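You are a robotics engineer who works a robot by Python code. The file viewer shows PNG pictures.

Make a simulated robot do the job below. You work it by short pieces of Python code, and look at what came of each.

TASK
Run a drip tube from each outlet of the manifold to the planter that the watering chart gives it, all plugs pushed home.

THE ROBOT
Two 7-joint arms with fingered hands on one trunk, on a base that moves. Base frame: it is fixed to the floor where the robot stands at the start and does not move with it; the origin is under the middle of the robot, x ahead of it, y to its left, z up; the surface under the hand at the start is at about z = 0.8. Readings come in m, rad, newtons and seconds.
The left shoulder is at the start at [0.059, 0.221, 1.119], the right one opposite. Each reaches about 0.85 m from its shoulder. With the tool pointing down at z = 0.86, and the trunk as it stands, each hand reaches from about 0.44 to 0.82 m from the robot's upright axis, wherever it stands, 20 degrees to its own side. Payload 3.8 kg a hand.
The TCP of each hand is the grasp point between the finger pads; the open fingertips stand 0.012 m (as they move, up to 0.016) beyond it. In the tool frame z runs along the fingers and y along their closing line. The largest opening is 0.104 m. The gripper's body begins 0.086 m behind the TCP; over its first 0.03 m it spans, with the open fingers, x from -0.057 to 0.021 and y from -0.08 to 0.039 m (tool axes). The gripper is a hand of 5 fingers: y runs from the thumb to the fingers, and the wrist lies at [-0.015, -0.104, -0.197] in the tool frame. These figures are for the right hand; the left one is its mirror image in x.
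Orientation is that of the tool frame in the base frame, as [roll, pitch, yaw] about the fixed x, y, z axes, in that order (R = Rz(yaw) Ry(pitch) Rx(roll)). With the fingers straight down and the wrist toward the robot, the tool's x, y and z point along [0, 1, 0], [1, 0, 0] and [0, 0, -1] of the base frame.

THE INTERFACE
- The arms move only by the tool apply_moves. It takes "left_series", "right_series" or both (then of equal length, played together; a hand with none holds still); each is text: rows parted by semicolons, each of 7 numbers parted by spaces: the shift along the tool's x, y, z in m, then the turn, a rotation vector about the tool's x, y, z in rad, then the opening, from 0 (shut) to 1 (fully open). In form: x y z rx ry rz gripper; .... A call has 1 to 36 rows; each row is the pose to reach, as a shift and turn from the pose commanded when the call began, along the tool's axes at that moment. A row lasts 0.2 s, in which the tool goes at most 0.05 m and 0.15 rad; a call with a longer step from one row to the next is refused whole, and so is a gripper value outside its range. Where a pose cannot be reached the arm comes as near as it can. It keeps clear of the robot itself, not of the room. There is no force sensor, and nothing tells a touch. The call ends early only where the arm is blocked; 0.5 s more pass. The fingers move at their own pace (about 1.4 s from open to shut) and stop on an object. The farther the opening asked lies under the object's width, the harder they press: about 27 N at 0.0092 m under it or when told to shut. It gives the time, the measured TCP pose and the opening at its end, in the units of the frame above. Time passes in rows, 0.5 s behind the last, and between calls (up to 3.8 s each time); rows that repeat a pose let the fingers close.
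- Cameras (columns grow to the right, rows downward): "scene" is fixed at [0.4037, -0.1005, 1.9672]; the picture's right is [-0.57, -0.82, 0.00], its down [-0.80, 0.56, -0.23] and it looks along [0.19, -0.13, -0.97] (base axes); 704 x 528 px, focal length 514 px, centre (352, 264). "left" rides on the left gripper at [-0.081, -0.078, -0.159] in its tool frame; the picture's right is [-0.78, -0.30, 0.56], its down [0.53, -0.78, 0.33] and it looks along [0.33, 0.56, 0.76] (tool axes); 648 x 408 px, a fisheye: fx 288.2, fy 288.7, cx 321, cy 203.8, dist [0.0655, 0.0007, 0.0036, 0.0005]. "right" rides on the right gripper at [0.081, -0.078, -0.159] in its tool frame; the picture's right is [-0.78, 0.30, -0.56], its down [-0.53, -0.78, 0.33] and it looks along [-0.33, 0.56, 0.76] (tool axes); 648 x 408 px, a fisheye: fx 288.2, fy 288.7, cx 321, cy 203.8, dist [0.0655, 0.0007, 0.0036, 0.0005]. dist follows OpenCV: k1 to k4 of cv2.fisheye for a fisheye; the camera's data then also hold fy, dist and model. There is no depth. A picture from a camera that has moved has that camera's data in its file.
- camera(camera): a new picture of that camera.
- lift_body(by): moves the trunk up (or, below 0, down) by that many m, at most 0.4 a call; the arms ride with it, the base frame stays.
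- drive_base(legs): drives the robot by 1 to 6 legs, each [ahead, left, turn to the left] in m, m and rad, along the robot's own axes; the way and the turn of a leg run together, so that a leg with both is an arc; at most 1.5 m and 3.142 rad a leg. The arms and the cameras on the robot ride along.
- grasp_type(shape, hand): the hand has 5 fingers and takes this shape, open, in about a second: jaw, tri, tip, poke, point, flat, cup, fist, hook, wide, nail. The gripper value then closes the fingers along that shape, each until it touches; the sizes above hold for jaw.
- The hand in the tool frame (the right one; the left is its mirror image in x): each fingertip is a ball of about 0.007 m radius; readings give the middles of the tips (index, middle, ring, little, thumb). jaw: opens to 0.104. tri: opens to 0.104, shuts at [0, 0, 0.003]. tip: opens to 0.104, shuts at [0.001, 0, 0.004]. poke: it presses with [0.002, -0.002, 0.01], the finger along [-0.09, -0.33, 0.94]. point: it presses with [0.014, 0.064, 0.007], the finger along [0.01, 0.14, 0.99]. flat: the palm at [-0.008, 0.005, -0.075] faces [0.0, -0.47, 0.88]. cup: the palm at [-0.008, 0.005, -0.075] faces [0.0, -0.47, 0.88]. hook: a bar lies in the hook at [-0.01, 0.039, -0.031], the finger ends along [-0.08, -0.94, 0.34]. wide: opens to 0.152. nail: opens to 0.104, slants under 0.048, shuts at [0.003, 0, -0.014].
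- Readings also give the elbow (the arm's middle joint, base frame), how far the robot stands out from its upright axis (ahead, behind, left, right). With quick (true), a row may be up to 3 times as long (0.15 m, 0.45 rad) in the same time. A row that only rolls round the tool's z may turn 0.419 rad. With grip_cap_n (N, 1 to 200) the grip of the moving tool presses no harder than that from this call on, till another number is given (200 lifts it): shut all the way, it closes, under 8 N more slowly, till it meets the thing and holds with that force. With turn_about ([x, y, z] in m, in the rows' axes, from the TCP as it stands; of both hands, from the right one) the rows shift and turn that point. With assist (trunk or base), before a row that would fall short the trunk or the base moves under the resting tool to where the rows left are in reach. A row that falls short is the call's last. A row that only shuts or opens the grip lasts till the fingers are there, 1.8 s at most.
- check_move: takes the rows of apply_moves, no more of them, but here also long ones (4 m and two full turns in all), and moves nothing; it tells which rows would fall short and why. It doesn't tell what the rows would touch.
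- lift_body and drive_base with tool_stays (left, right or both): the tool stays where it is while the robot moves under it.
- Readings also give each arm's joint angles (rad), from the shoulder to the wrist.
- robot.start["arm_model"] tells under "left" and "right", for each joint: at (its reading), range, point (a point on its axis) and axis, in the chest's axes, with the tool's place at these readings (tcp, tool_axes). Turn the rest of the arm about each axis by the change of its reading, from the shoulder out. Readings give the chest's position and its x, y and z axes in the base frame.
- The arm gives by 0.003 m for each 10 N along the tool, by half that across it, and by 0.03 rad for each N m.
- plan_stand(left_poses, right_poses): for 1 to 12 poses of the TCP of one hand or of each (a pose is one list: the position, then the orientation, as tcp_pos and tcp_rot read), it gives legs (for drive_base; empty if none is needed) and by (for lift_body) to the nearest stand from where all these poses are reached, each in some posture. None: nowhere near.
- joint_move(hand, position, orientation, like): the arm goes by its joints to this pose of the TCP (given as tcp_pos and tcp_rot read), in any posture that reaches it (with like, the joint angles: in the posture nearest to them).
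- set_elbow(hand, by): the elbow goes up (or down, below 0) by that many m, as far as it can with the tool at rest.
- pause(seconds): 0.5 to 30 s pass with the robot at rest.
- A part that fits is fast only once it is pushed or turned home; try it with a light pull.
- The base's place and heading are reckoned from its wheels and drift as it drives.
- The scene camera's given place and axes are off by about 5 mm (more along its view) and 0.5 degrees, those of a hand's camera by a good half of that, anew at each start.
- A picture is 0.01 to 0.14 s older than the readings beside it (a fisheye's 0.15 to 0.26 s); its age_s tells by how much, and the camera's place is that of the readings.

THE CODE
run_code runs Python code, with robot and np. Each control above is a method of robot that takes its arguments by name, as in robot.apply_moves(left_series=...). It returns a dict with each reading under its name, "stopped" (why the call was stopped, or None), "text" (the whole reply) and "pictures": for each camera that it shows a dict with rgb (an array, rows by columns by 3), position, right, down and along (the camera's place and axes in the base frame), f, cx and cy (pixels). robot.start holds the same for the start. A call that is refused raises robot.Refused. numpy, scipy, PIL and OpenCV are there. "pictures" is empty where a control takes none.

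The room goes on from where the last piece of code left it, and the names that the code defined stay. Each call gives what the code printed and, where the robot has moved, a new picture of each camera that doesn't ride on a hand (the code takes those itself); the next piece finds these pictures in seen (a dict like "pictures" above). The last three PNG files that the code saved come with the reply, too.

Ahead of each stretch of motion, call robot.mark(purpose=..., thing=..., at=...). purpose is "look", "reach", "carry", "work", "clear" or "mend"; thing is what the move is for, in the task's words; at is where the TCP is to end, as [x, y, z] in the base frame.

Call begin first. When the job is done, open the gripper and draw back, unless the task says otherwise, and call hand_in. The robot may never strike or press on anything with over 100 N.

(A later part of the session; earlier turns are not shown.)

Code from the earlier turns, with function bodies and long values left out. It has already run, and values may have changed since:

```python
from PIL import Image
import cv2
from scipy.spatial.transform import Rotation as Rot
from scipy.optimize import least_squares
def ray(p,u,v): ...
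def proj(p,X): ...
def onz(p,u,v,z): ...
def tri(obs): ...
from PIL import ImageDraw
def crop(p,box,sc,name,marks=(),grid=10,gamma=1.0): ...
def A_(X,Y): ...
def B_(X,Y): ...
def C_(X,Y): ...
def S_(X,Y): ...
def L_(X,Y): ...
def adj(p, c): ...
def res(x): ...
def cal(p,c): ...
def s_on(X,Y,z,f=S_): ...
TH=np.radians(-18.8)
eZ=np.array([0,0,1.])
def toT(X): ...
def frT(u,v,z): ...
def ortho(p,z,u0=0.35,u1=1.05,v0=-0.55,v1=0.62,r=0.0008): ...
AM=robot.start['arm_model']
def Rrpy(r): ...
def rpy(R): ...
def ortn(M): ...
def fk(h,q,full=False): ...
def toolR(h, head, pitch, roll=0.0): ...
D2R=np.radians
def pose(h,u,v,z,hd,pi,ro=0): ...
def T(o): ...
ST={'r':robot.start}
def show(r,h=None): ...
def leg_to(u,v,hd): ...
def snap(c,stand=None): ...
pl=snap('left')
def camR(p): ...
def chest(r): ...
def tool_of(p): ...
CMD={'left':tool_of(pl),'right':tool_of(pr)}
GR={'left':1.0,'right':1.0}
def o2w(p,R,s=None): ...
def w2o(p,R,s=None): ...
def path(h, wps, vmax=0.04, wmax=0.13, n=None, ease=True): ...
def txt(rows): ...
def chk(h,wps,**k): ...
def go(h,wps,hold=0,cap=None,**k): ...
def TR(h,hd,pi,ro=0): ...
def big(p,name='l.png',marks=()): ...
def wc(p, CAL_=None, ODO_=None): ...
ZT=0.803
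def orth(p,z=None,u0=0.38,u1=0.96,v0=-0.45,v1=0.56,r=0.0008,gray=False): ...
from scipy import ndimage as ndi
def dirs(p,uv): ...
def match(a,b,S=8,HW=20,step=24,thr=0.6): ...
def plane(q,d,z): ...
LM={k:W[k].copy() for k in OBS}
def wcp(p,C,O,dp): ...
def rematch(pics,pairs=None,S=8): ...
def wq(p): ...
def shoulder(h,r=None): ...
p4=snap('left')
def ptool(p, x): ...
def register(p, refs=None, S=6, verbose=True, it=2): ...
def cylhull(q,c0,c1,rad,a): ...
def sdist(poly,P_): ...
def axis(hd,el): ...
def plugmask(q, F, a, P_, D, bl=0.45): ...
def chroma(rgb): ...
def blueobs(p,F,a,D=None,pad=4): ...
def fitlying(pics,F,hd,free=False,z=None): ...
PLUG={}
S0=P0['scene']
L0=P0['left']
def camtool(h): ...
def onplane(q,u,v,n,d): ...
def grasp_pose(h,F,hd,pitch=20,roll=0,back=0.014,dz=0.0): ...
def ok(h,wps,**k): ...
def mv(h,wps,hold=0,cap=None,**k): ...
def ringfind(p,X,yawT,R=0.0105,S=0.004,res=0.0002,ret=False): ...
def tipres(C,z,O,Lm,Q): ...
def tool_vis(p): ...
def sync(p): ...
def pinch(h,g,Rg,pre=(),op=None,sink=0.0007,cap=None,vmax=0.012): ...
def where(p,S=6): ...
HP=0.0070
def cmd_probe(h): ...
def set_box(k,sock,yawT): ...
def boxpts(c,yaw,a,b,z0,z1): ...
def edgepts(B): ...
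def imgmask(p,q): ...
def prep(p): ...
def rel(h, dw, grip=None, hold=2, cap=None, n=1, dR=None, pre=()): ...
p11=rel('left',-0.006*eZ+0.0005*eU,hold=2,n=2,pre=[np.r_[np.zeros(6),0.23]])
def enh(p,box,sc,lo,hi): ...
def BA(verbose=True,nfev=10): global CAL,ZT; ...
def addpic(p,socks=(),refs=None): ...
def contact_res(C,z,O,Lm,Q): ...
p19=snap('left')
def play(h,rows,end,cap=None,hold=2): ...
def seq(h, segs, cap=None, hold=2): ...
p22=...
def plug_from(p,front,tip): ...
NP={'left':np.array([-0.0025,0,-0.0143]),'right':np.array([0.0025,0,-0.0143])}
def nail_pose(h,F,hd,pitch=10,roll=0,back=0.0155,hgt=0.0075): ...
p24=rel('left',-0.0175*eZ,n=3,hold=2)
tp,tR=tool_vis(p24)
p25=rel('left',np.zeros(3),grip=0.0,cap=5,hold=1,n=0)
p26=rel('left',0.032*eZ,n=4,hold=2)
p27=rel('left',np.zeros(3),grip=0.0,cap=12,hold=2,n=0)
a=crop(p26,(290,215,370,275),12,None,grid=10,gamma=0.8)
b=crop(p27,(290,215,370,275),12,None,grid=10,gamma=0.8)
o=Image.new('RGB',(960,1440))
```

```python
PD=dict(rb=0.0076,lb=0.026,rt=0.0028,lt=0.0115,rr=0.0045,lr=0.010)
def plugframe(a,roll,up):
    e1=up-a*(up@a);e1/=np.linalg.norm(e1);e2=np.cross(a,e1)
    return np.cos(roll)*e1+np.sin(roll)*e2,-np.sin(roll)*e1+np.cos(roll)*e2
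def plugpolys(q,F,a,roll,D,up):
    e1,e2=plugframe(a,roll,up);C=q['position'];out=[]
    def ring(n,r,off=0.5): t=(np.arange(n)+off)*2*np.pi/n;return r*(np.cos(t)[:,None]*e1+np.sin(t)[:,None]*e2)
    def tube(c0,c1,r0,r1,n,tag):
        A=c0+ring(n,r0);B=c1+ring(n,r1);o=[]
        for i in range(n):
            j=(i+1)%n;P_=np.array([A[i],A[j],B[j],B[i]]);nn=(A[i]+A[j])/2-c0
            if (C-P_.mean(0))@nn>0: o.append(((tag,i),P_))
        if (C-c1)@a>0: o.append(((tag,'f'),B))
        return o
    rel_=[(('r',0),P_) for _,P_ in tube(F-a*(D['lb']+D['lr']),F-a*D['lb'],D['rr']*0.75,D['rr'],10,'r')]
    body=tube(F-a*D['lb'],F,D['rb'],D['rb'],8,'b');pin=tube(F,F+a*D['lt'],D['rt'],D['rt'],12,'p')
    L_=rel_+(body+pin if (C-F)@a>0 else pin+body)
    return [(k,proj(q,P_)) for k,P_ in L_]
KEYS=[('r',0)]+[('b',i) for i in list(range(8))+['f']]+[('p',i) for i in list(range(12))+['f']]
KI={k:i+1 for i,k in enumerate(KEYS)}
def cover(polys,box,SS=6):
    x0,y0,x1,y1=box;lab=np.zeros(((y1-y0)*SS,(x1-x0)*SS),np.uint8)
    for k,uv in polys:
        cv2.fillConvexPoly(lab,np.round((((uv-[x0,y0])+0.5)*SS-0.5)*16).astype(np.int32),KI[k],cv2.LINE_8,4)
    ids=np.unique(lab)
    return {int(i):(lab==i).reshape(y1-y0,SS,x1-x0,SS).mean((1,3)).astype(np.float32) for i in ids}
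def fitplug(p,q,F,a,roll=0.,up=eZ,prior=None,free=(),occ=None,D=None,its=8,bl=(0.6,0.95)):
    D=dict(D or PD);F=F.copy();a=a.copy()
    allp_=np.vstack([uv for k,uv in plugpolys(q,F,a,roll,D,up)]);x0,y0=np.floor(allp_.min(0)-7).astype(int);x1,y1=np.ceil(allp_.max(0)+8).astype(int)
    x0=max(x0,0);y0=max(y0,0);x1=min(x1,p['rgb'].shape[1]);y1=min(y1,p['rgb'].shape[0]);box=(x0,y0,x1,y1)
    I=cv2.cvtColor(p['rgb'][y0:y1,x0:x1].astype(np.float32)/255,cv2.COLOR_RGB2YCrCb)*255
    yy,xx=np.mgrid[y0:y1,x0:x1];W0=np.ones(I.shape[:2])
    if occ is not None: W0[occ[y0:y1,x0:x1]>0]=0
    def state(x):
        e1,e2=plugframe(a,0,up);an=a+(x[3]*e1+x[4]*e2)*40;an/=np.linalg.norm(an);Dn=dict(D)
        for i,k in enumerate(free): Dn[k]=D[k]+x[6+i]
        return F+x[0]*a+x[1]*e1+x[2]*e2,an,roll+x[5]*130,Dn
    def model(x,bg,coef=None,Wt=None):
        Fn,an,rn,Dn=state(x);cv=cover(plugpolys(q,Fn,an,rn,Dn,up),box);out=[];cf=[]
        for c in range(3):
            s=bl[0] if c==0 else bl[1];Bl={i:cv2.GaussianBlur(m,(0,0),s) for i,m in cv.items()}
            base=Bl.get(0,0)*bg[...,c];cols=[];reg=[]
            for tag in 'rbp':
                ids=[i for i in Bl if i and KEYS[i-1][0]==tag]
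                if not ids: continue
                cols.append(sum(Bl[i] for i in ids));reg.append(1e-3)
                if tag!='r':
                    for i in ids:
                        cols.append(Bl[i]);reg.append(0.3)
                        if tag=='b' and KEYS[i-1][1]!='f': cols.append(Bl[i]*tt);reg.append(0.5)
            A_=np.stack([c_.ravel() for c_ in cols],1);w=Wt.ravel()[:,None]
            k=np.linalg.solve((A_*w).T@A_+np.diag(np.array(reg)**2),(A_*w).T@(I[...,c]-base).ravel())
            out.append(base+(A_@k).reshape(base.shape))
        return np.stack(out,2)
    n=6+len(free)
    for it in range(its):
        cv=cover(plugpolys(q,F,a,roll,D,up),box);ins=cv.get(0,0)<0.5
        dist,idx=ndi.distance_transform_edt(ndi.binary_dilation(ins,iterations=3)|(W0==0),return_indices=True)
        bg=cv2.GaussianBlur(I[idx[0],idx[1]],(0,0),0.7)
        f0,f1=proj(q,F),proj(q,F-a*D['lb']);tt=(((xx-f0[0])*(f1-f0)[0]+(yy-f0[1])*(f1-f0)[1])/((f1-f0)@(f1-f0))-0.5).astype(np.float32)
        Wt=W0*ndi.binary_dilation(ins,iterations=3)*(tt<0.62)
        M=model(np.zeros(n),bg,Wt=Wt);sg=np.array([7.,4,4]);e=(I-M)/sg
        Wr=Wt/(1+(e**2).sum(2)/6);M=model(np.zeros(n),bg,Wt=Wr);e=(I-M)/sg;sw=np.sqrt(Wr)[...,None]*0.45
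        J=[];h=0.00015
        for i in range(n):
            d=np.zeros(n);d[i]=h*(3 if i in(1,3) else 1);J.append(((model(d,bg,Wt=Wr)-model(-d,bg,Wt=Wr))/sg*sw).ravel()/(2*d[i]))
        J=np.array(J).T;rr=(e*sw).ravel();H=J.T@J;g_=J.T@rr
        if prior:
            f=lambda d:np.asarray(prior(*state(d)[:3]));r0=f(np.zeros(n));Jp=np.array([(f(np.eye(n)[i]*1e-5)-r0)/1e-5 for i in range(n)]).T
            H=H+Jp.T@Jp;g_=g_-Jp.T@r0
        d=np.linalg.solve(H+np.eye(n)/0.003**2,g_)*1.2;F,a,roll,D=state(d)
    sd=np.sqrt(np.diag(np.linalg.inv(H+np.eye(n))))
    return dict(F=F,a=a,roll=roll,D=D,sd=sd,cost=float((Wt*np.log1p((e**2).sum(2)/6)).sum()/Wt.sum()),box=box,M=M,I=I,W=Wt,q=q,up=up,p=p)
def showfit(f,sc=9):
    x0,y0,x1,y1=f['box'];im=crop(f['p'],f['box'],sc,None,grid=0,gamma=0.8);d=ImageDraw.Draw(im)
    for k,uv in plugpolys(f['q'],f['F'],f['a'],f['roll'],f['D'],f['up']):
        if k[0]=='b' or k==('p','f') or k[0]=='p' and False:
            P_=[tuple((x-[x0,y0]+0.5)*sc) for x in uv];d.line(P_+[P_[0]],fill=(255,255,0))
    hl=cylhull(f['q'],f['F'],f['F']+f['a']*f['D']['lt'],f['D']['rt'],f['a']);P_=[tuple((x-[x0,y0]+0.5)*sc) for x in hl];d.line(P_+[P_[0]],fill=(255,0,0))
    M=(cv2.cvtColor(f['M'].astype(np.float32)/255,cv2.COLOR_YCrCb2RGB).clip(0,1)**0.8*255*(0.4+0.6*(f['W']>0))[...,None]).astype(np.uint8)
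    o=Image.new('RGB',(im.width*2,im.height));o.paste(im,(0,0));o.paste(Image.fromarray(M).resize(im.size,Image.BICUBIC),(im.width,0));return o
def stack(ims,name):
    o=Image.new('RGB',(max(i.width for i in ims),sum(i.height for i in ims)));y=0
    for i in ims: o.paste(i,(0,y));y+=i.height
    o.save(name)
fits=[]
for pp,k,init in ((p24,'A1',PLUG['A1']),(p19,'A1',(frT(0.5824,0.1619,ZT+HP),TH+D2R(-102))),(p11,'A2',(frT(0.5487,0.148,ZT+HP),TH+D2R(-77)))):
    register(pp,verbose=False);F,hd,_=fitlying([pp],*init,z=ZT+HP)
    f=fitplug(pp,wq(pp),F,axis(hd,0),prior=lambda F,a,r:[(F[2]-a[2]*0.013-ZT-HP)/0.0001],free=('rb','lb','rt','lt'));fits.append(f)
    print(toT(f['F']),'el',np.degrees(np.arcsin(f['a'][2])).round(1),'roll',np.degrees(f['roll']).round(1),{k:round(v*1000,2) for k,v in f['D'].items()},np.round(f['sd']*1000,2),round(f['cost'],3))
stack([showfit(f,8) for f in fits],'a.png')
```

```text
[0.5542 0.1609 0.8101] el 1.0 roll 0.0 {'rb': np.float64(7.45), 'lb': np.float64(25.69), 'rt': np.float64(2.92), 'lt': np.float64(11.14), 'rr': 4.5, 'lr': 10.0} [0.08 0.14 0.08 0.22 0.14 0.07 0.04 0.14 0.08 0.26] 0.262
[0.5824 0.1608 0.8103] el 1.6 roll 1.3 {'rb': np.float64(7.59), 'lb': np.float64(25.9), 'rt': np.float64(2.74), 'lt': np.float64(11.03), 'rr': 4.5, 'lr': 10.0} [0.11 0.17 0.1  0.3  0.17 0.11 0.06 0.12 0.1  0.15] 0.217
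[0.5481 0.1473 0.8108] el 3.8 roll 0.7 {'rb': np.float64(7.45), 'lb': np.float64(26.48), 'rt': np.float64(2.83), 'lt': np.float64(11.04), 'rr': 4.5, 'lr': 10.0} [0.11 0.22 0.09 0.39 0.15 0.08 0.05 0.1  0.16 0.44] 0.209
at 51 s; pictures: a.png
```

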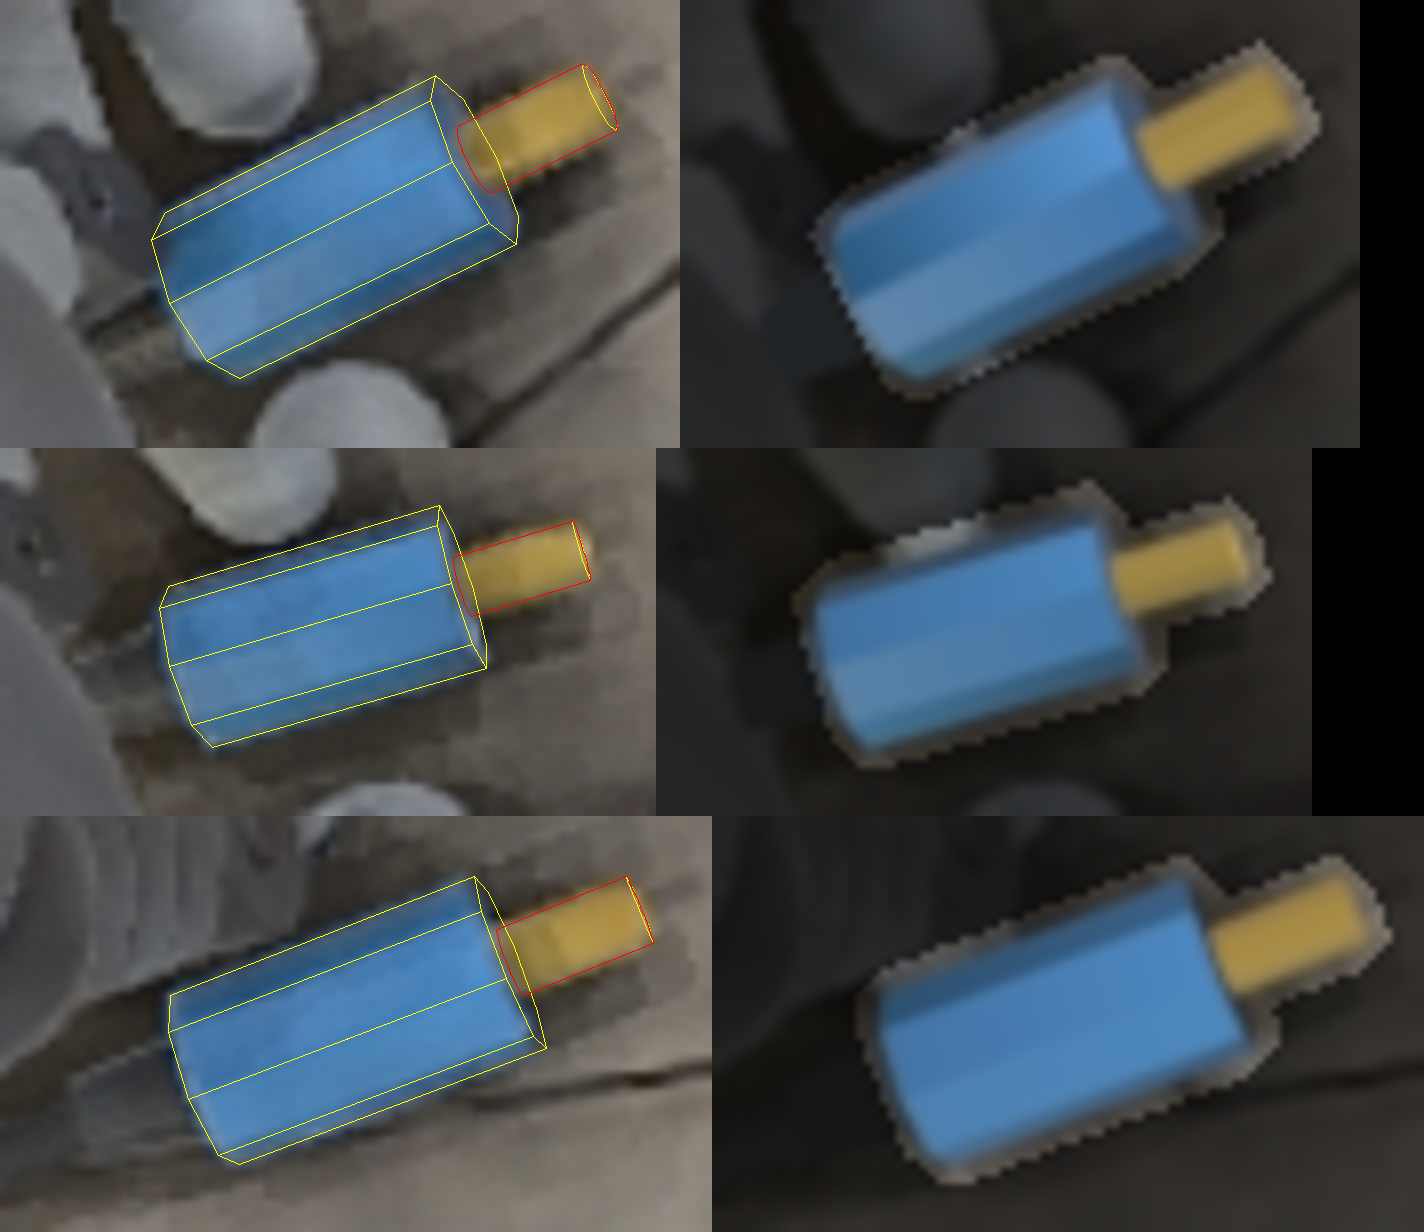

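```python
PD.update(rb=0.0075,lb=0.0259,rt=0.0028,lt=0.0111)
def thumbmask(p,h):
    a=cv2.GaussianBlur(p['rgb'].astype(np.float32),(0,0),0.6);c=(a[...,2]-a[...,0])/(a.sum(2)+60)
    z=np.zeros(a.shape[:2],np.uint8);poly=np.array([(306,262),(310,248),(320,244),(332,247),(338,258),(340,300),(304,300)])
    if h=='right': poly[:,0]=642-poly[:,0]
    cv2.fillPoly(z,[poly],1)
    m=(z>0)&(c<0.11)&(c>-0.035)
    m=ndi.binary_opening(m,iterations=2)
    return ndi.binary_dilation(m,iterations=3)
def upt(h,pitch=10): return toolR(h,0,D2R(pitch)).T@eZ
def fwt(h,pitch=10): return toolR(h,0,D2R(pitch)).T@np.array([1.,0,0])
INH={}
def inhand(p,init=None,zc=None,sz=0.0008,its=8):
    h=p['cam'];q=camtool(h);up=upt(h);f0=init or INH.get(h)
    if f0 is None: f0=dict(F=NP[h]+fwt(h)*0.0155,a=fwt(h),roll=0.)
    zc=NP[h]@up if zc is None else zc
    def prior(F,a,r):
        s=(NP[h]-F)@a;return [((F+a*s)@up-zc)/sz]
    f=fitplug(p,q,f0['F'],f0['a'],f0['roll'],up=up,prior=prior,occ=thumbmask(p,h),its=its)
    fw=fwt(h);lf=np.cross(up,fw);B=np.stack([fw,lf,up]);s=(NP[h]-f['F'])@f['a'];f['back']=-s
    f['tip']=f['F']+f['a']*PD['lt'];aa=B@f['a']
    print(f"  inhand {p['id']}: pinch->axis(l,u) {np.round((B@(f['F']+f['a']*s-NP[h]))[1:]*1000,1)} back {-s*1000:.1f} yaw {np.degrees(np.arctan2(aa[1],aa[0])):.1f} el {np.degrees(np.arcsin(aa[2])):.1f} roll {np.degrees(f['roll']):.0f} tip(f,l,u) {np.round(B@(f['tip']-NP[h])*1000,1)} cost {f['cost']:.3f}")
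    return f
tp,tR=tool_vis(p25);zc0=(tR.T@(np.r_[(tp+tR@NP['left'])[:2],ZT+0.00693]-tp))@upt('left');print(zc0,NP['left']@upt('left'))
f25=inhand(p25,zc=zc0,sz=0.0002);f26=inhand(p26,init=f25,sz=0.003);f27=inhand(p27,init=f26,sz=0.003);f25b=inhand(p25,init=f25,sz=0.003)
stack([showfit(f,8) for f in (f25,f26,f27)],'a.png')
```

```text
0.016086489151848647 0.014516871312241901
  inhand 26: pinch->axis(l,u) [-2.   1.6] back 17.8 yaw -2.4 el 1.7 roll -1 tip(f,l,u) [28.7 -3.2  2.5] cost 0.261
  inhand 27: pinch->axis(l,u) [-2.5 -1.3] back 16.6 yaw -1.5 el 6.1 roll -2 tip(f,l,u) [27.6 -3.2  1.7] cost 0.273
  inhand 28: pinch->axis(l,u) [-2.8 -0.6] back 16.9 yaw -1.9 el 8.3 roll -1 tip(f,l,u) [27.7 -3.7  3.5] cost 0.157
  inhand 26: pinch->axis(l,u) [-2.   1.6] back 17.8 yaw -2.7 el 1.8 roll -1 tip(f,l,u) [28.7 -3.3  2.5] cost 0.260
at 51 s; pictures: a.png
```

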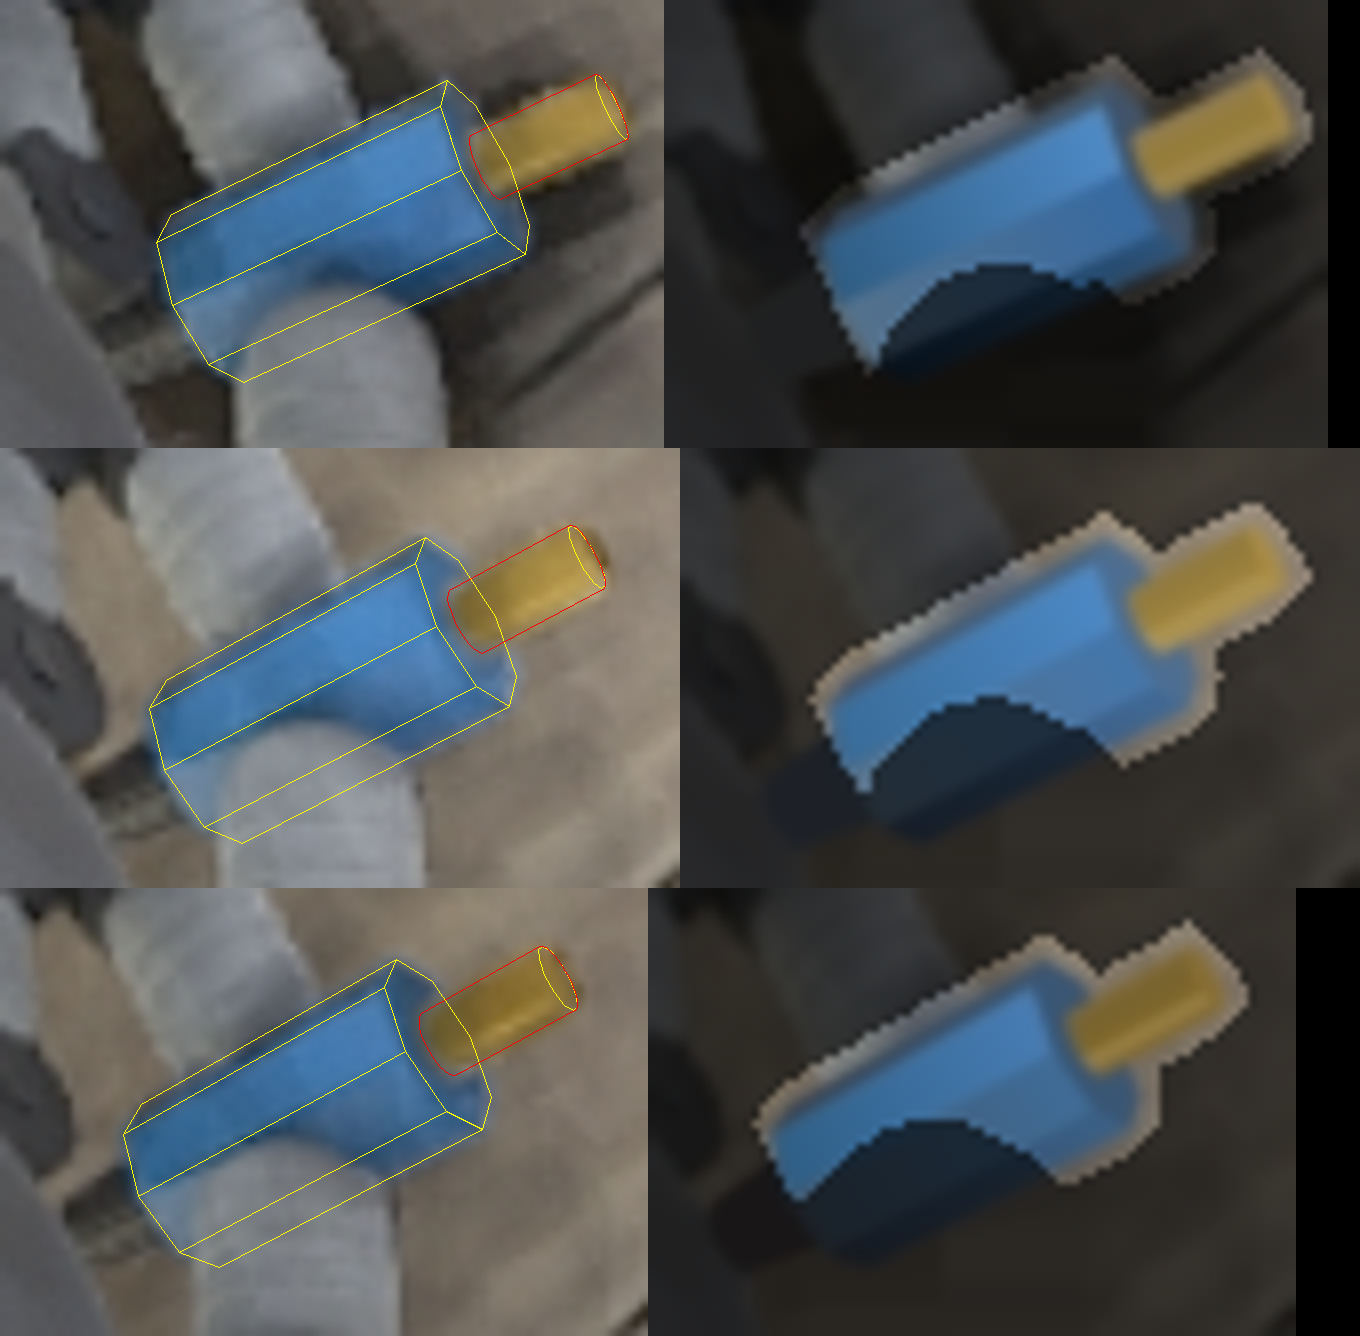

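```python
INH['left']=f27;sync(p26)
def at_pinch(h,u,v,z,hd,pi=10,ro=0): R=TR(h,hd,pi,ro);return (frT(u,v,z)-R@NP[h],R)
robot.mark(purpose='carry',thing='plug of the tube to the beans planter',at=[float(x) for x in LM['beans']-axis(TH+D2R(20.3),0)*0.017-0.0143*eZ])
p28=seq('left',[([at_pinch('left',0.548,0.225,0.862,-70),at_pinch('left',0.525,0.335,0.866,-5)],dict(vmax=0.025,wmax=0.12))]);where(p28)
f28=inhand(p28);big(p28,marks=[proj(wq(p28),LM['beans'])]);showfit(f28).save('a.png')
```

```text
pic 29 rows 20 t 55.4 stopped None gap 0.0058 tips [-0.0033, 0.0083, -0.0133] [-0.0028, -0.0124, -0.0156] []
  q [1.04, 1.162, -1.651, 2.128, 0.698, -1.778, 2.909] elbowT [0.3759 0.5245 1.1764]
reg 29 n 132 dp [-1.42 -0.59  0.64  2.35  0.81 -0.18] sd [0.32 0.43 0.29 1.71 1.49 0.98]
  seen tcpT [0.5223 0.3355 0.8515] off cmd (T,mm) [-2.77  0.53  0.06] mrad(tool) [-3.7  5.   3.6]
  inhand 29: pinch->axis(l,u) [-2.4 -1.1] back 16.8 yaw -1.7 el 8.0 roll -1 tip(f,l,u) [27.7 -3.3  2.8] cost 0.352
at 55 s; pictures: scene, l.png, a.png
```

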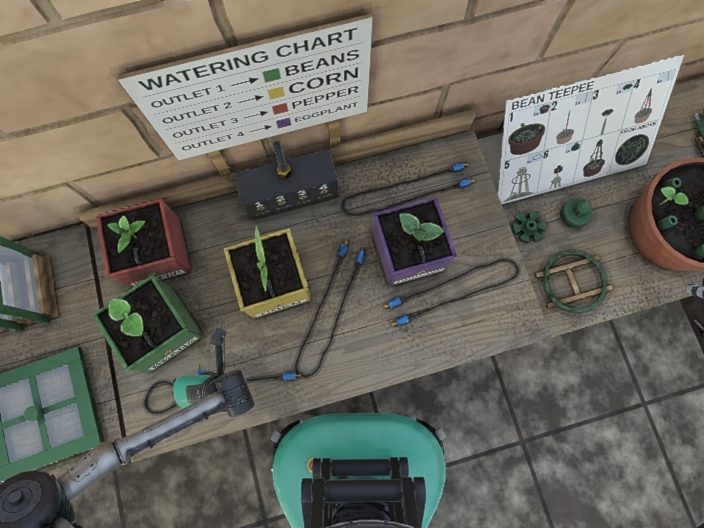

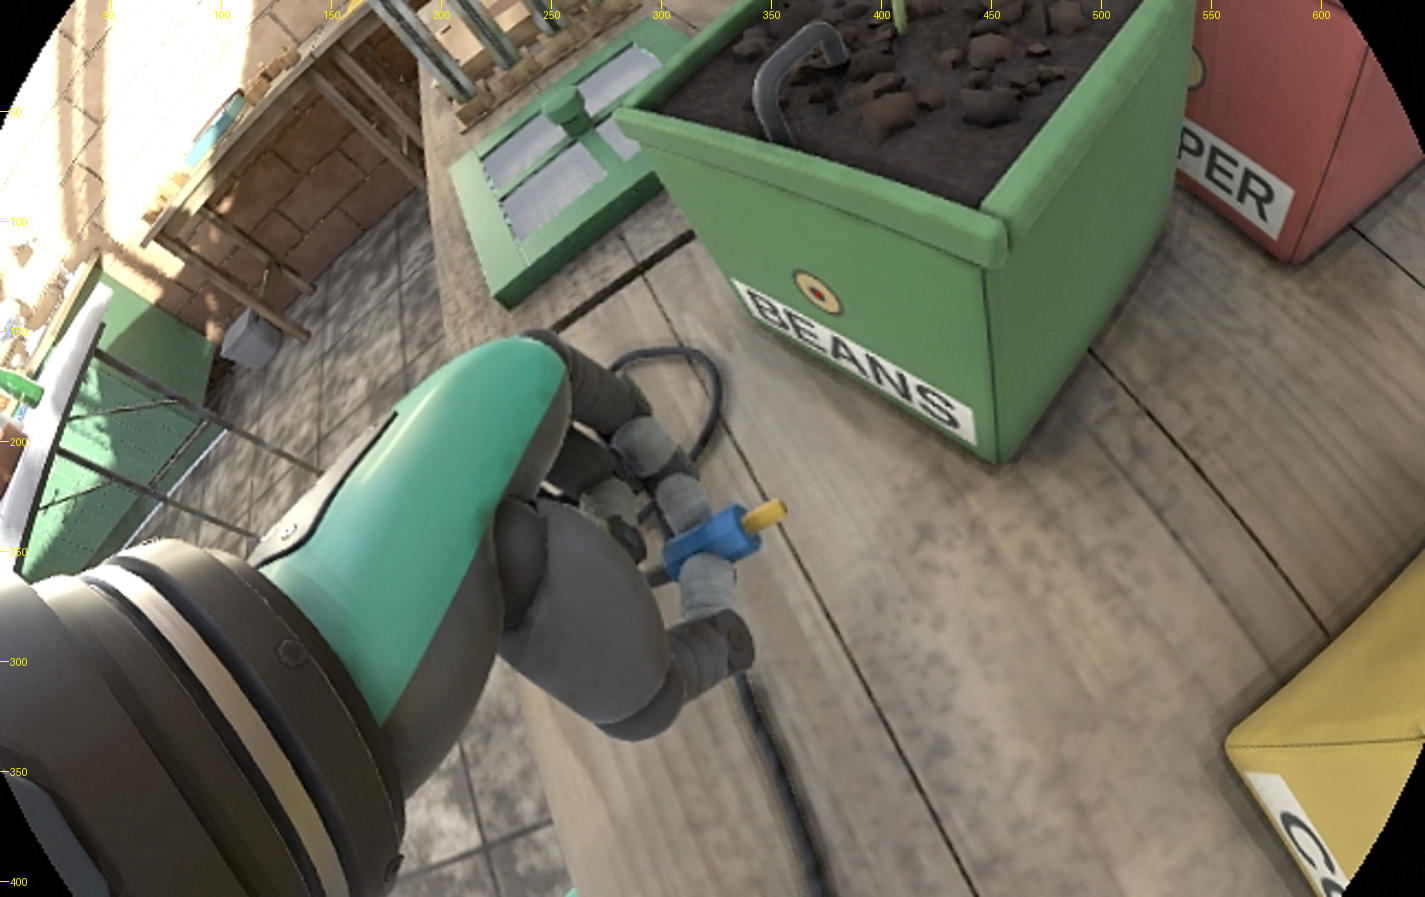

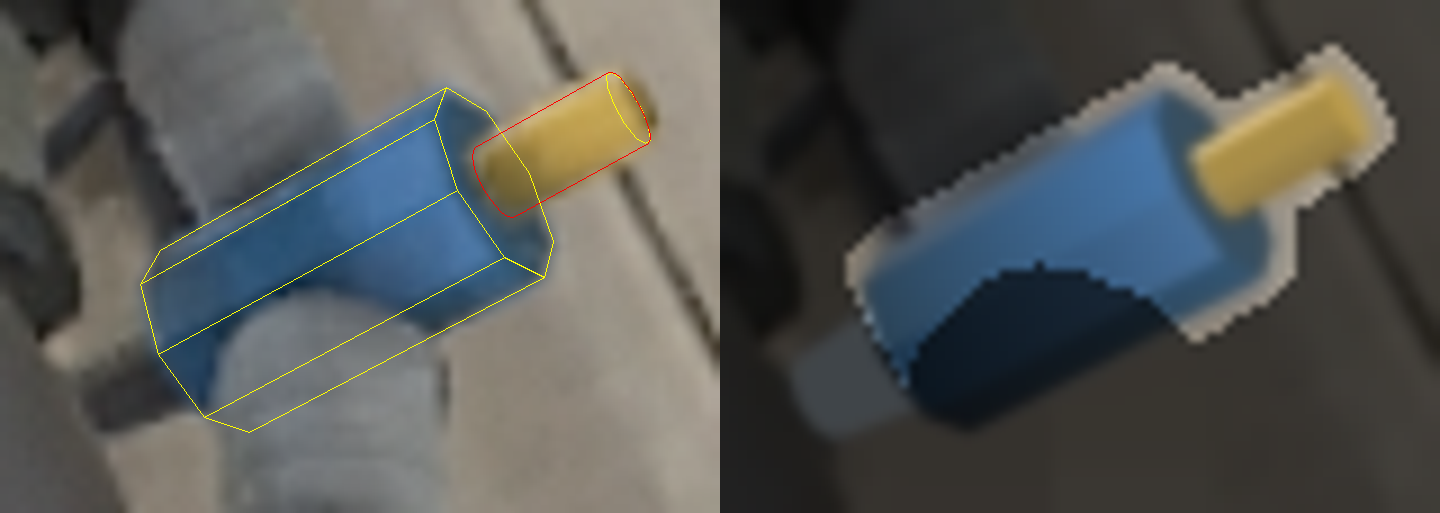

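```python
s29=snap('scene')
addpic(p28,['beans']);addpic(p24,['corn']);addpic(p22,['corn']);BA()
REFS=[prep(x) for x in (S0,pl,p4,L0,p28)]
q=wq(p28)
b=[onz(q,*uv,ZT) for uv in ((345/1.0,146.5),(453.5,210.5))];print([toT(x) for x in b])
b=[onz(q,*uv,ZT+0.126) for uv in ((280,50),(456,97))];d=b[0]-b[1];print([toT(x) for x in b],np.degrees(np.arctan2(d[1],d[0])-TH)-90)
def ins_pose(h,f,S,yawT,d,pitch=None,roll=0.,dl=0.,dz=0.,elbias=1.3):
    # tool pose that puts the pin's end d before the socket's mouth
    n=axis(TH+D2R(yawT),0);B=np.stack([fwt(h),np.cross(upt(h),fwt(h)),upt(h)]);aa=B@f['a']
    yaw=np.arctan2(aa[1],aa[0]);el=np.degrees(np.arcsin(aa[2]))-elbias
    pi=10-el if pitch is None else pitch
    R=Rot.from_rotvec(n*D2R(roll)*(1 if h=='right' else -1)).as_matrix()@toolR(h,TH+D2R(yawT)-yaw,D2R(pi))
    tip=S-n*d+np.cross(eZ,n)*dl+eZ*dz
    return tip-R@f['tip'],R
sync(p28)
for ro in (0,8,15,25,-10):
    print(ro,ok('left',[ins_pose('left',f28,LM['beans'],20.3,0.02,8,ro),ins_pose('left',f28,LM['beans'],20.3,-0.013,8,ro)]))
def ik(h,p,R,q0,r=None,elbow_w=0.0):
    c,Rc=chest(r or ST['r']);p,R=w2o(p,R);pc=Rc.T@(p-c);Rt=Rc.T@R;rg=np.array(AM[h]['range']);q0=np.clip(np.array(q0,float),rg[:,0]+1e-3,rg[:,1]-1e-3)
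    def res(q):
        P_,R_=fk(h,q);return np.r_[(P_-pc)*100,Rot.from_matrix(Rt.T@R_).as_rotvec()*20,(q-q0)*0.03]
    s=least_squares(res,q0,bounds=(rg[:,0],rg[:,1]));return s.x,np.linalg.norm(s.fun[:6])
for ro in (0,15,25): print(ro,ik('left',*ins_pose('left',f28,LM['beans'],20.3,0.0,8,ro),ST['r']['left_joint angles']))
```

```text
cost 397.8 n 13065 ZT 0.8031 +- 0.77
scene [-3.02 -0.91 -1.53  1.89  1.5  -1.99] +- [1.4  1.42 1.97 0.9  1.2  2.78]
left [-0.71  0.76 -6.47 -1.8  -1.24 -3.68] +- [0.49 0.52 0.77 1.24 1.31 2.  ]
right [ 1.32 -0.16  3.31 -1.86 -2.    1.31] +- [1.37 1.23 1.28 2.13 1.87 2.4 ]
ODO {1: array([-3.13, -2.88, -4.37])}
DP {9: [1.1, -0.2, -1.2, 0.4, -1.1, -0.4], 16: [0.8, -0.9, -0.3, -0.4, -0.5, 0.9], 17: [0.0, -1.1, 1.3, -1.4, -0.2, -0.8], 29: [-0.6, -0.3, -0.1, 1.6, 1.7, 0.6], 25: [-0.1, -0.2, 0.8, -0.9, -1.6, 1.9], 23: [-1.1, 1.6, -0.0, 0.2, 0.5, -6.8]}
s1 [0.8583 0.1273 0.8579] [0.39, 0.09, 0.03]
s2 [0.8584 0.0774 0.8579] [0.3, 0.05, 0.09]
s3 [0.8583 0.0273 0.8579] [0.36, 0.06, 0.04, 0.02, 0.03]
s4 [ 0.8585 -0.0227  0.858 ] [0.35, 0.07, 0.09, 0.06, 0.02, 0.04, 0.06, 0.07]
corn [0.6288 0.1406 0.866 ] [0.09, 0.1, 0.04, 0.06, 0.11, 0.0, 0.02, 0.02, 0.03, 0.1]
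egg [ 0.6138 -0.1779  0.866 ] [0.34, 0.08, 0.1, 0.17, 0.12, 0.04, 0.07, 0.05]
beans [0.5956 0.3909 0.866 ] [0.51, 0.03, 0.09, 0.02]
[array([0.5761, 0.4514, 0.8031]), array([0.621 , 0.33  , 0.8031])]
[array([0.5744, 0.4549, 0.9291]), array([0.6256, 0.3259, 0.9291])] 21.629651072594385
0 True
8 True
15 True
25 True
-10 True
0 (array([ 0.9279,  1.1062, -1.3732,  1.7984,  0.9341, -1.8512,  3.002 ]), np.float64(7.951547017823098e-05))
15 (array([ 1.0089,  1.2873, -1.4668,  1.9128,  1.0435, -1.5378,  3.002 ]), np.float64(4.510835782408611e-05))
25 (array([ 1.0551,  1.3994, -1.5341,  1.9607,  1.1047, -1.3159,  2.9685]), np.float64(4.2794049389345163e-05))
at 56 s; pictures: scene
```

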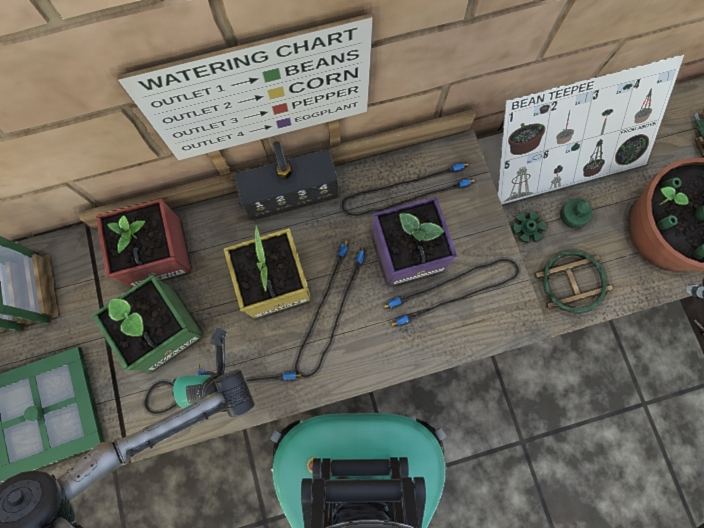

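```python
def align(p,f,S,yawT,S_=6):
    register(p,S=S_);tp,tR=tool_vis(p);n=axis(TH+D2R(yawT),0);B=np.stack([n,np.cross(eZ,n),eZ])
    e=B@(tp+tR@f['tip']-S);aa=B@tR@f['a'];cp,cR=o2w(*CMD[p['cam']])
    print(f"  pin end (fwd,left,up) mm {np.round(e*1000,2)} yaw {np.degrees(np.arctan2(aa[1],aa[0])):.1f} el {np.degrees(np.arcsin(aa[2])):.1f} | hand off cmd {np.round(B@(tp-cp)*1000,2)} {np.round(B@Rot.from_matrix(tR@cR.T).as_rotvec()*1000,1)}")
    return e
INH['left']=f28
p30=seq('left',[([ins_pose('left',f28,LM['beans'],20.3,0.032,8),ins_pose('left',f28,LM['beans'],20.3,0.018,8)],dict(vmax=0.015,wmax=0.11))],hold=3)
f30=inhand(p30);align(p30,f30,LM['beans'],20.3)
n=axis(TH+D2R(20.3),0);big(p30,marks=[proj(wq(p30),LM['beans']-n*d) for d in (0,0.01,0.018,0.03)]);showfit(f30).save('a.png')
```

```text
pic 31 rows 10 t 57.6 stopped None gap 0.0051 tips [-0.0049, 0.0086, -0.0133] [-0.0032, -0.0125, -0.0147] []
  q [0.714, 1.089, -1.138, 1.847, 0.848, -1.925, 2.991] elbowT [0.3639 0.5181 1.1406]
  inhand 31: pinch->axis(l,u) [-2.5 -0.1] back 18.3 yaw -1.7 el 8.4 roll -5 tip(f,l,u) [29.  -3.4  4.2] cost 0.322
reg 31 n 77 dp [-1.58  0.09  0.97  0.48 -1.53  1.25] sd [0.39 0.39 0.26 1.78 1.28 1.21]
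  pin end (fwd,left,up) mm [-15.81   1.25   2.16] yaw 0.4 el 6.4 | hand off cmd [0.77 1.16 0.84] [1.  0.  6.5]
at 58 s; pictures: scene, l.png, a.png
```

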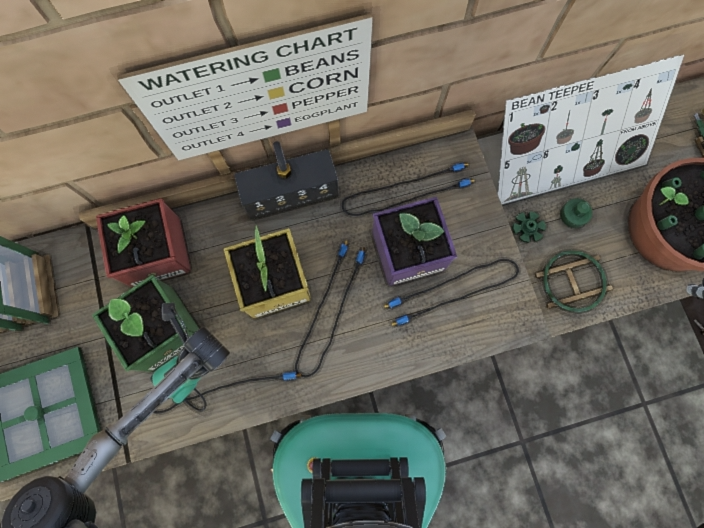

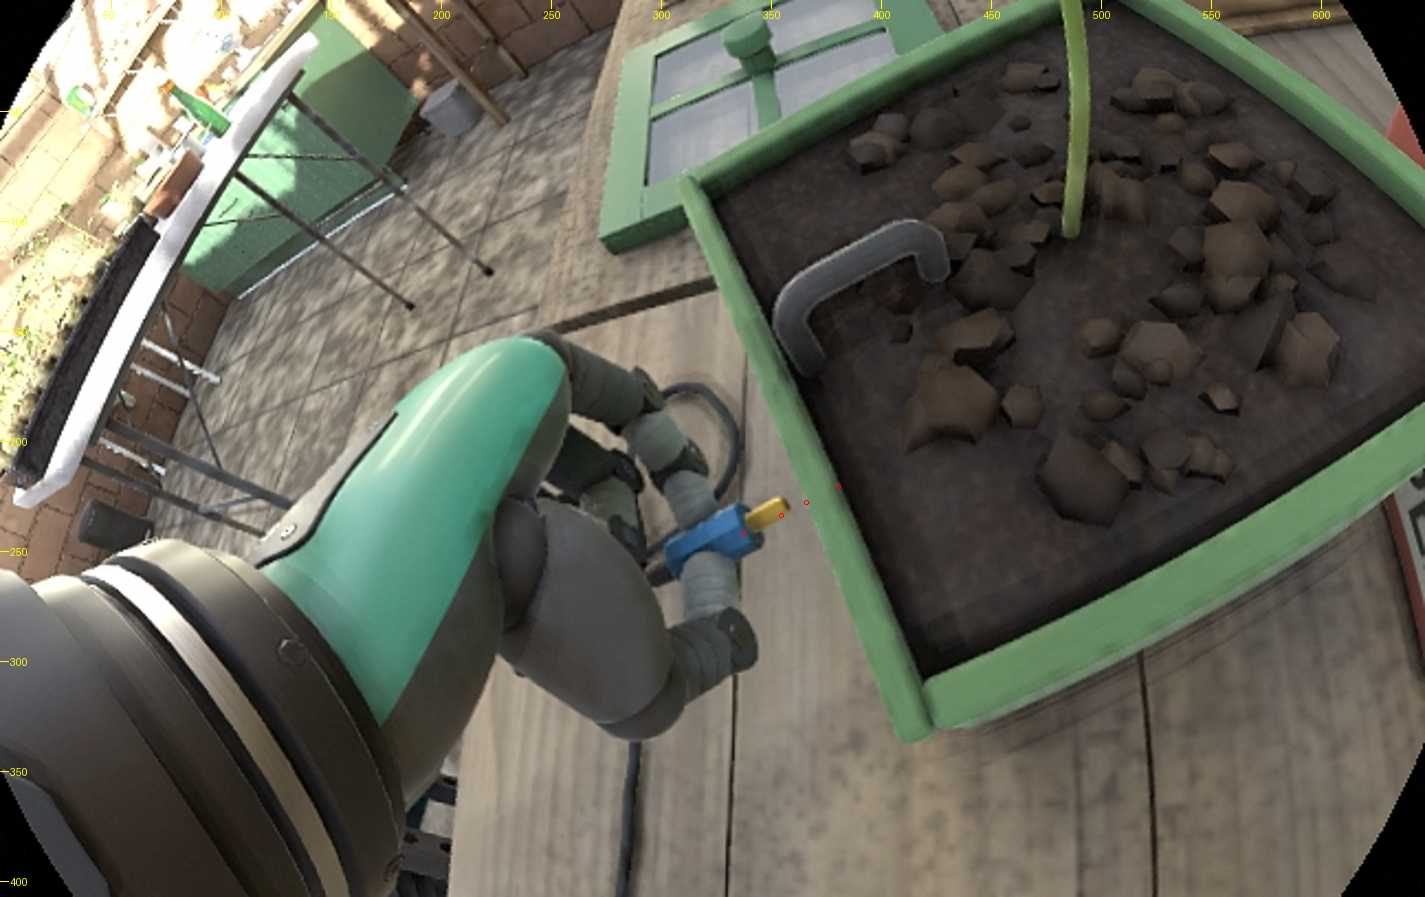

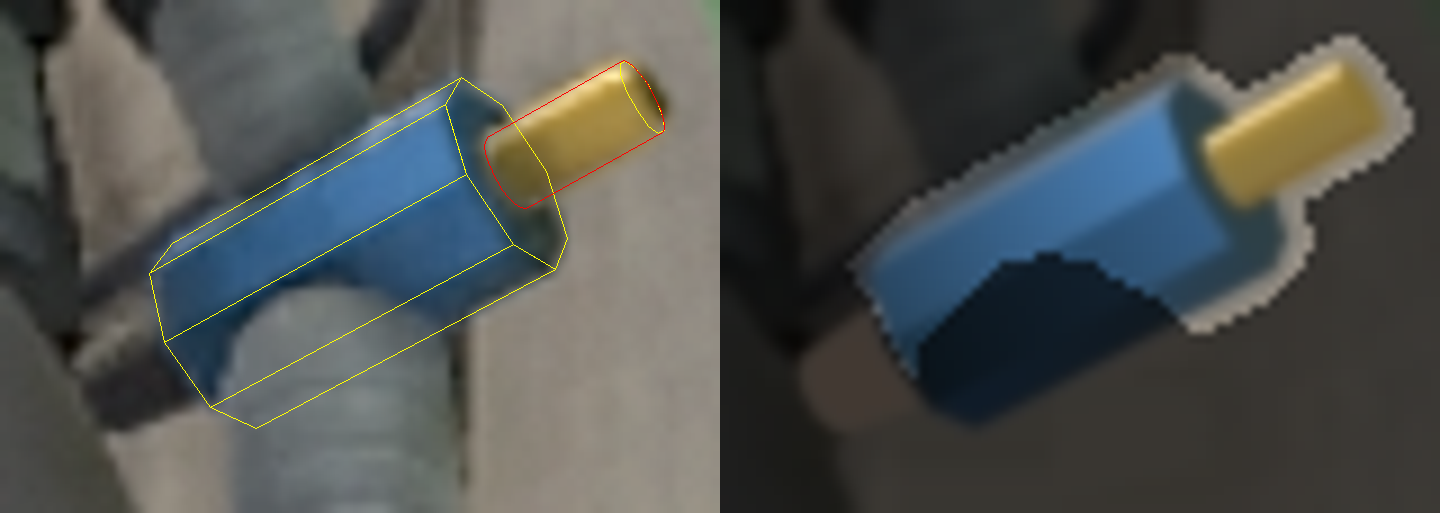

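```python
n=axis(TH+D2R(20.3),0);lf=np.cross(eZ,n)
def relpath(h,ds,hold=2,cap=None,grips=None):
    # ds: cumulative shifts in the world, one row each
    p0,R0=CMD[h];Q=w2o(np.zeros(3),np.eye(3))[1]
    rows=[np.r_[R0.T@Q@np.asarray(d,float),0,0,0,GR[h] if grips is None else grips[i]] for i,d in enumerate(ds)]
    return play(h,rows,(p0+Q@np.asarray(ds[-1],float),R0),cap=cap,hold=hold)
c=-0.0018*lf-0.0012*eZ
robot.mark(purpose='work',thing='plug into the beans planter',at=[float(x) for x in o2w(*CMD['left'])[0]+n*0.028])
p31=relpath('left',[c*0.7+n*0.005,c+n*0.010,c+n*0.0135,c+n*0.016,c+n*0.0185+0.0002*eZ,c+n*0.021+0.0004*eZ])
align(p31,f30,LM['beans'],20.3)
def cmp(ps,box=(285,205,385,295),sc=7,name='b.png',marks=None):
    ims=[crop(p,box,sc,None,grid=10,gamma=0.75,marks=marks(p) if marks else ()) for p in ps]
    o=Image.new('RGB',(sum(i.width for i in ims),ims[0].height));x=0
    for i in ims: o.paste(i,(x,0));x+=i.width
    o.save(name)
cmp([p30,p31]);big(p31,marks=[proj(wq(p31),onz(wq(p30),*uv,ZT+0.126)) for uv in ((310,81),(411,336),(424,309))])
```

```text
pic 32 rows 8 t 59.5 stopped None gap 0.005 tips [-0.0049, 0.0086, -0.0133] [-0.0022, -0.0123, -0.0149] []
  q [0.731, 1.065, -1.134, 1.78, 0.834, -1.913, 2.943] elbowT [0.3685 0.5147 1.1398]
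reg 32 n 79 dp [-1.54 -0.82  0.61  0.33 -4.33 -0.54] sd [0.38 0.41 0.28 1.93 1.26 1.27]
  pin end (fwd,left,up) mm [ 0.13 -0.21 -0.04] yaw 0.3 el 6.4 | hand off cmd [-4.28  1.56 -0.57] [0.3 0.1 3.9]
at 60 s; pictures: scene, b.png, l.png
```

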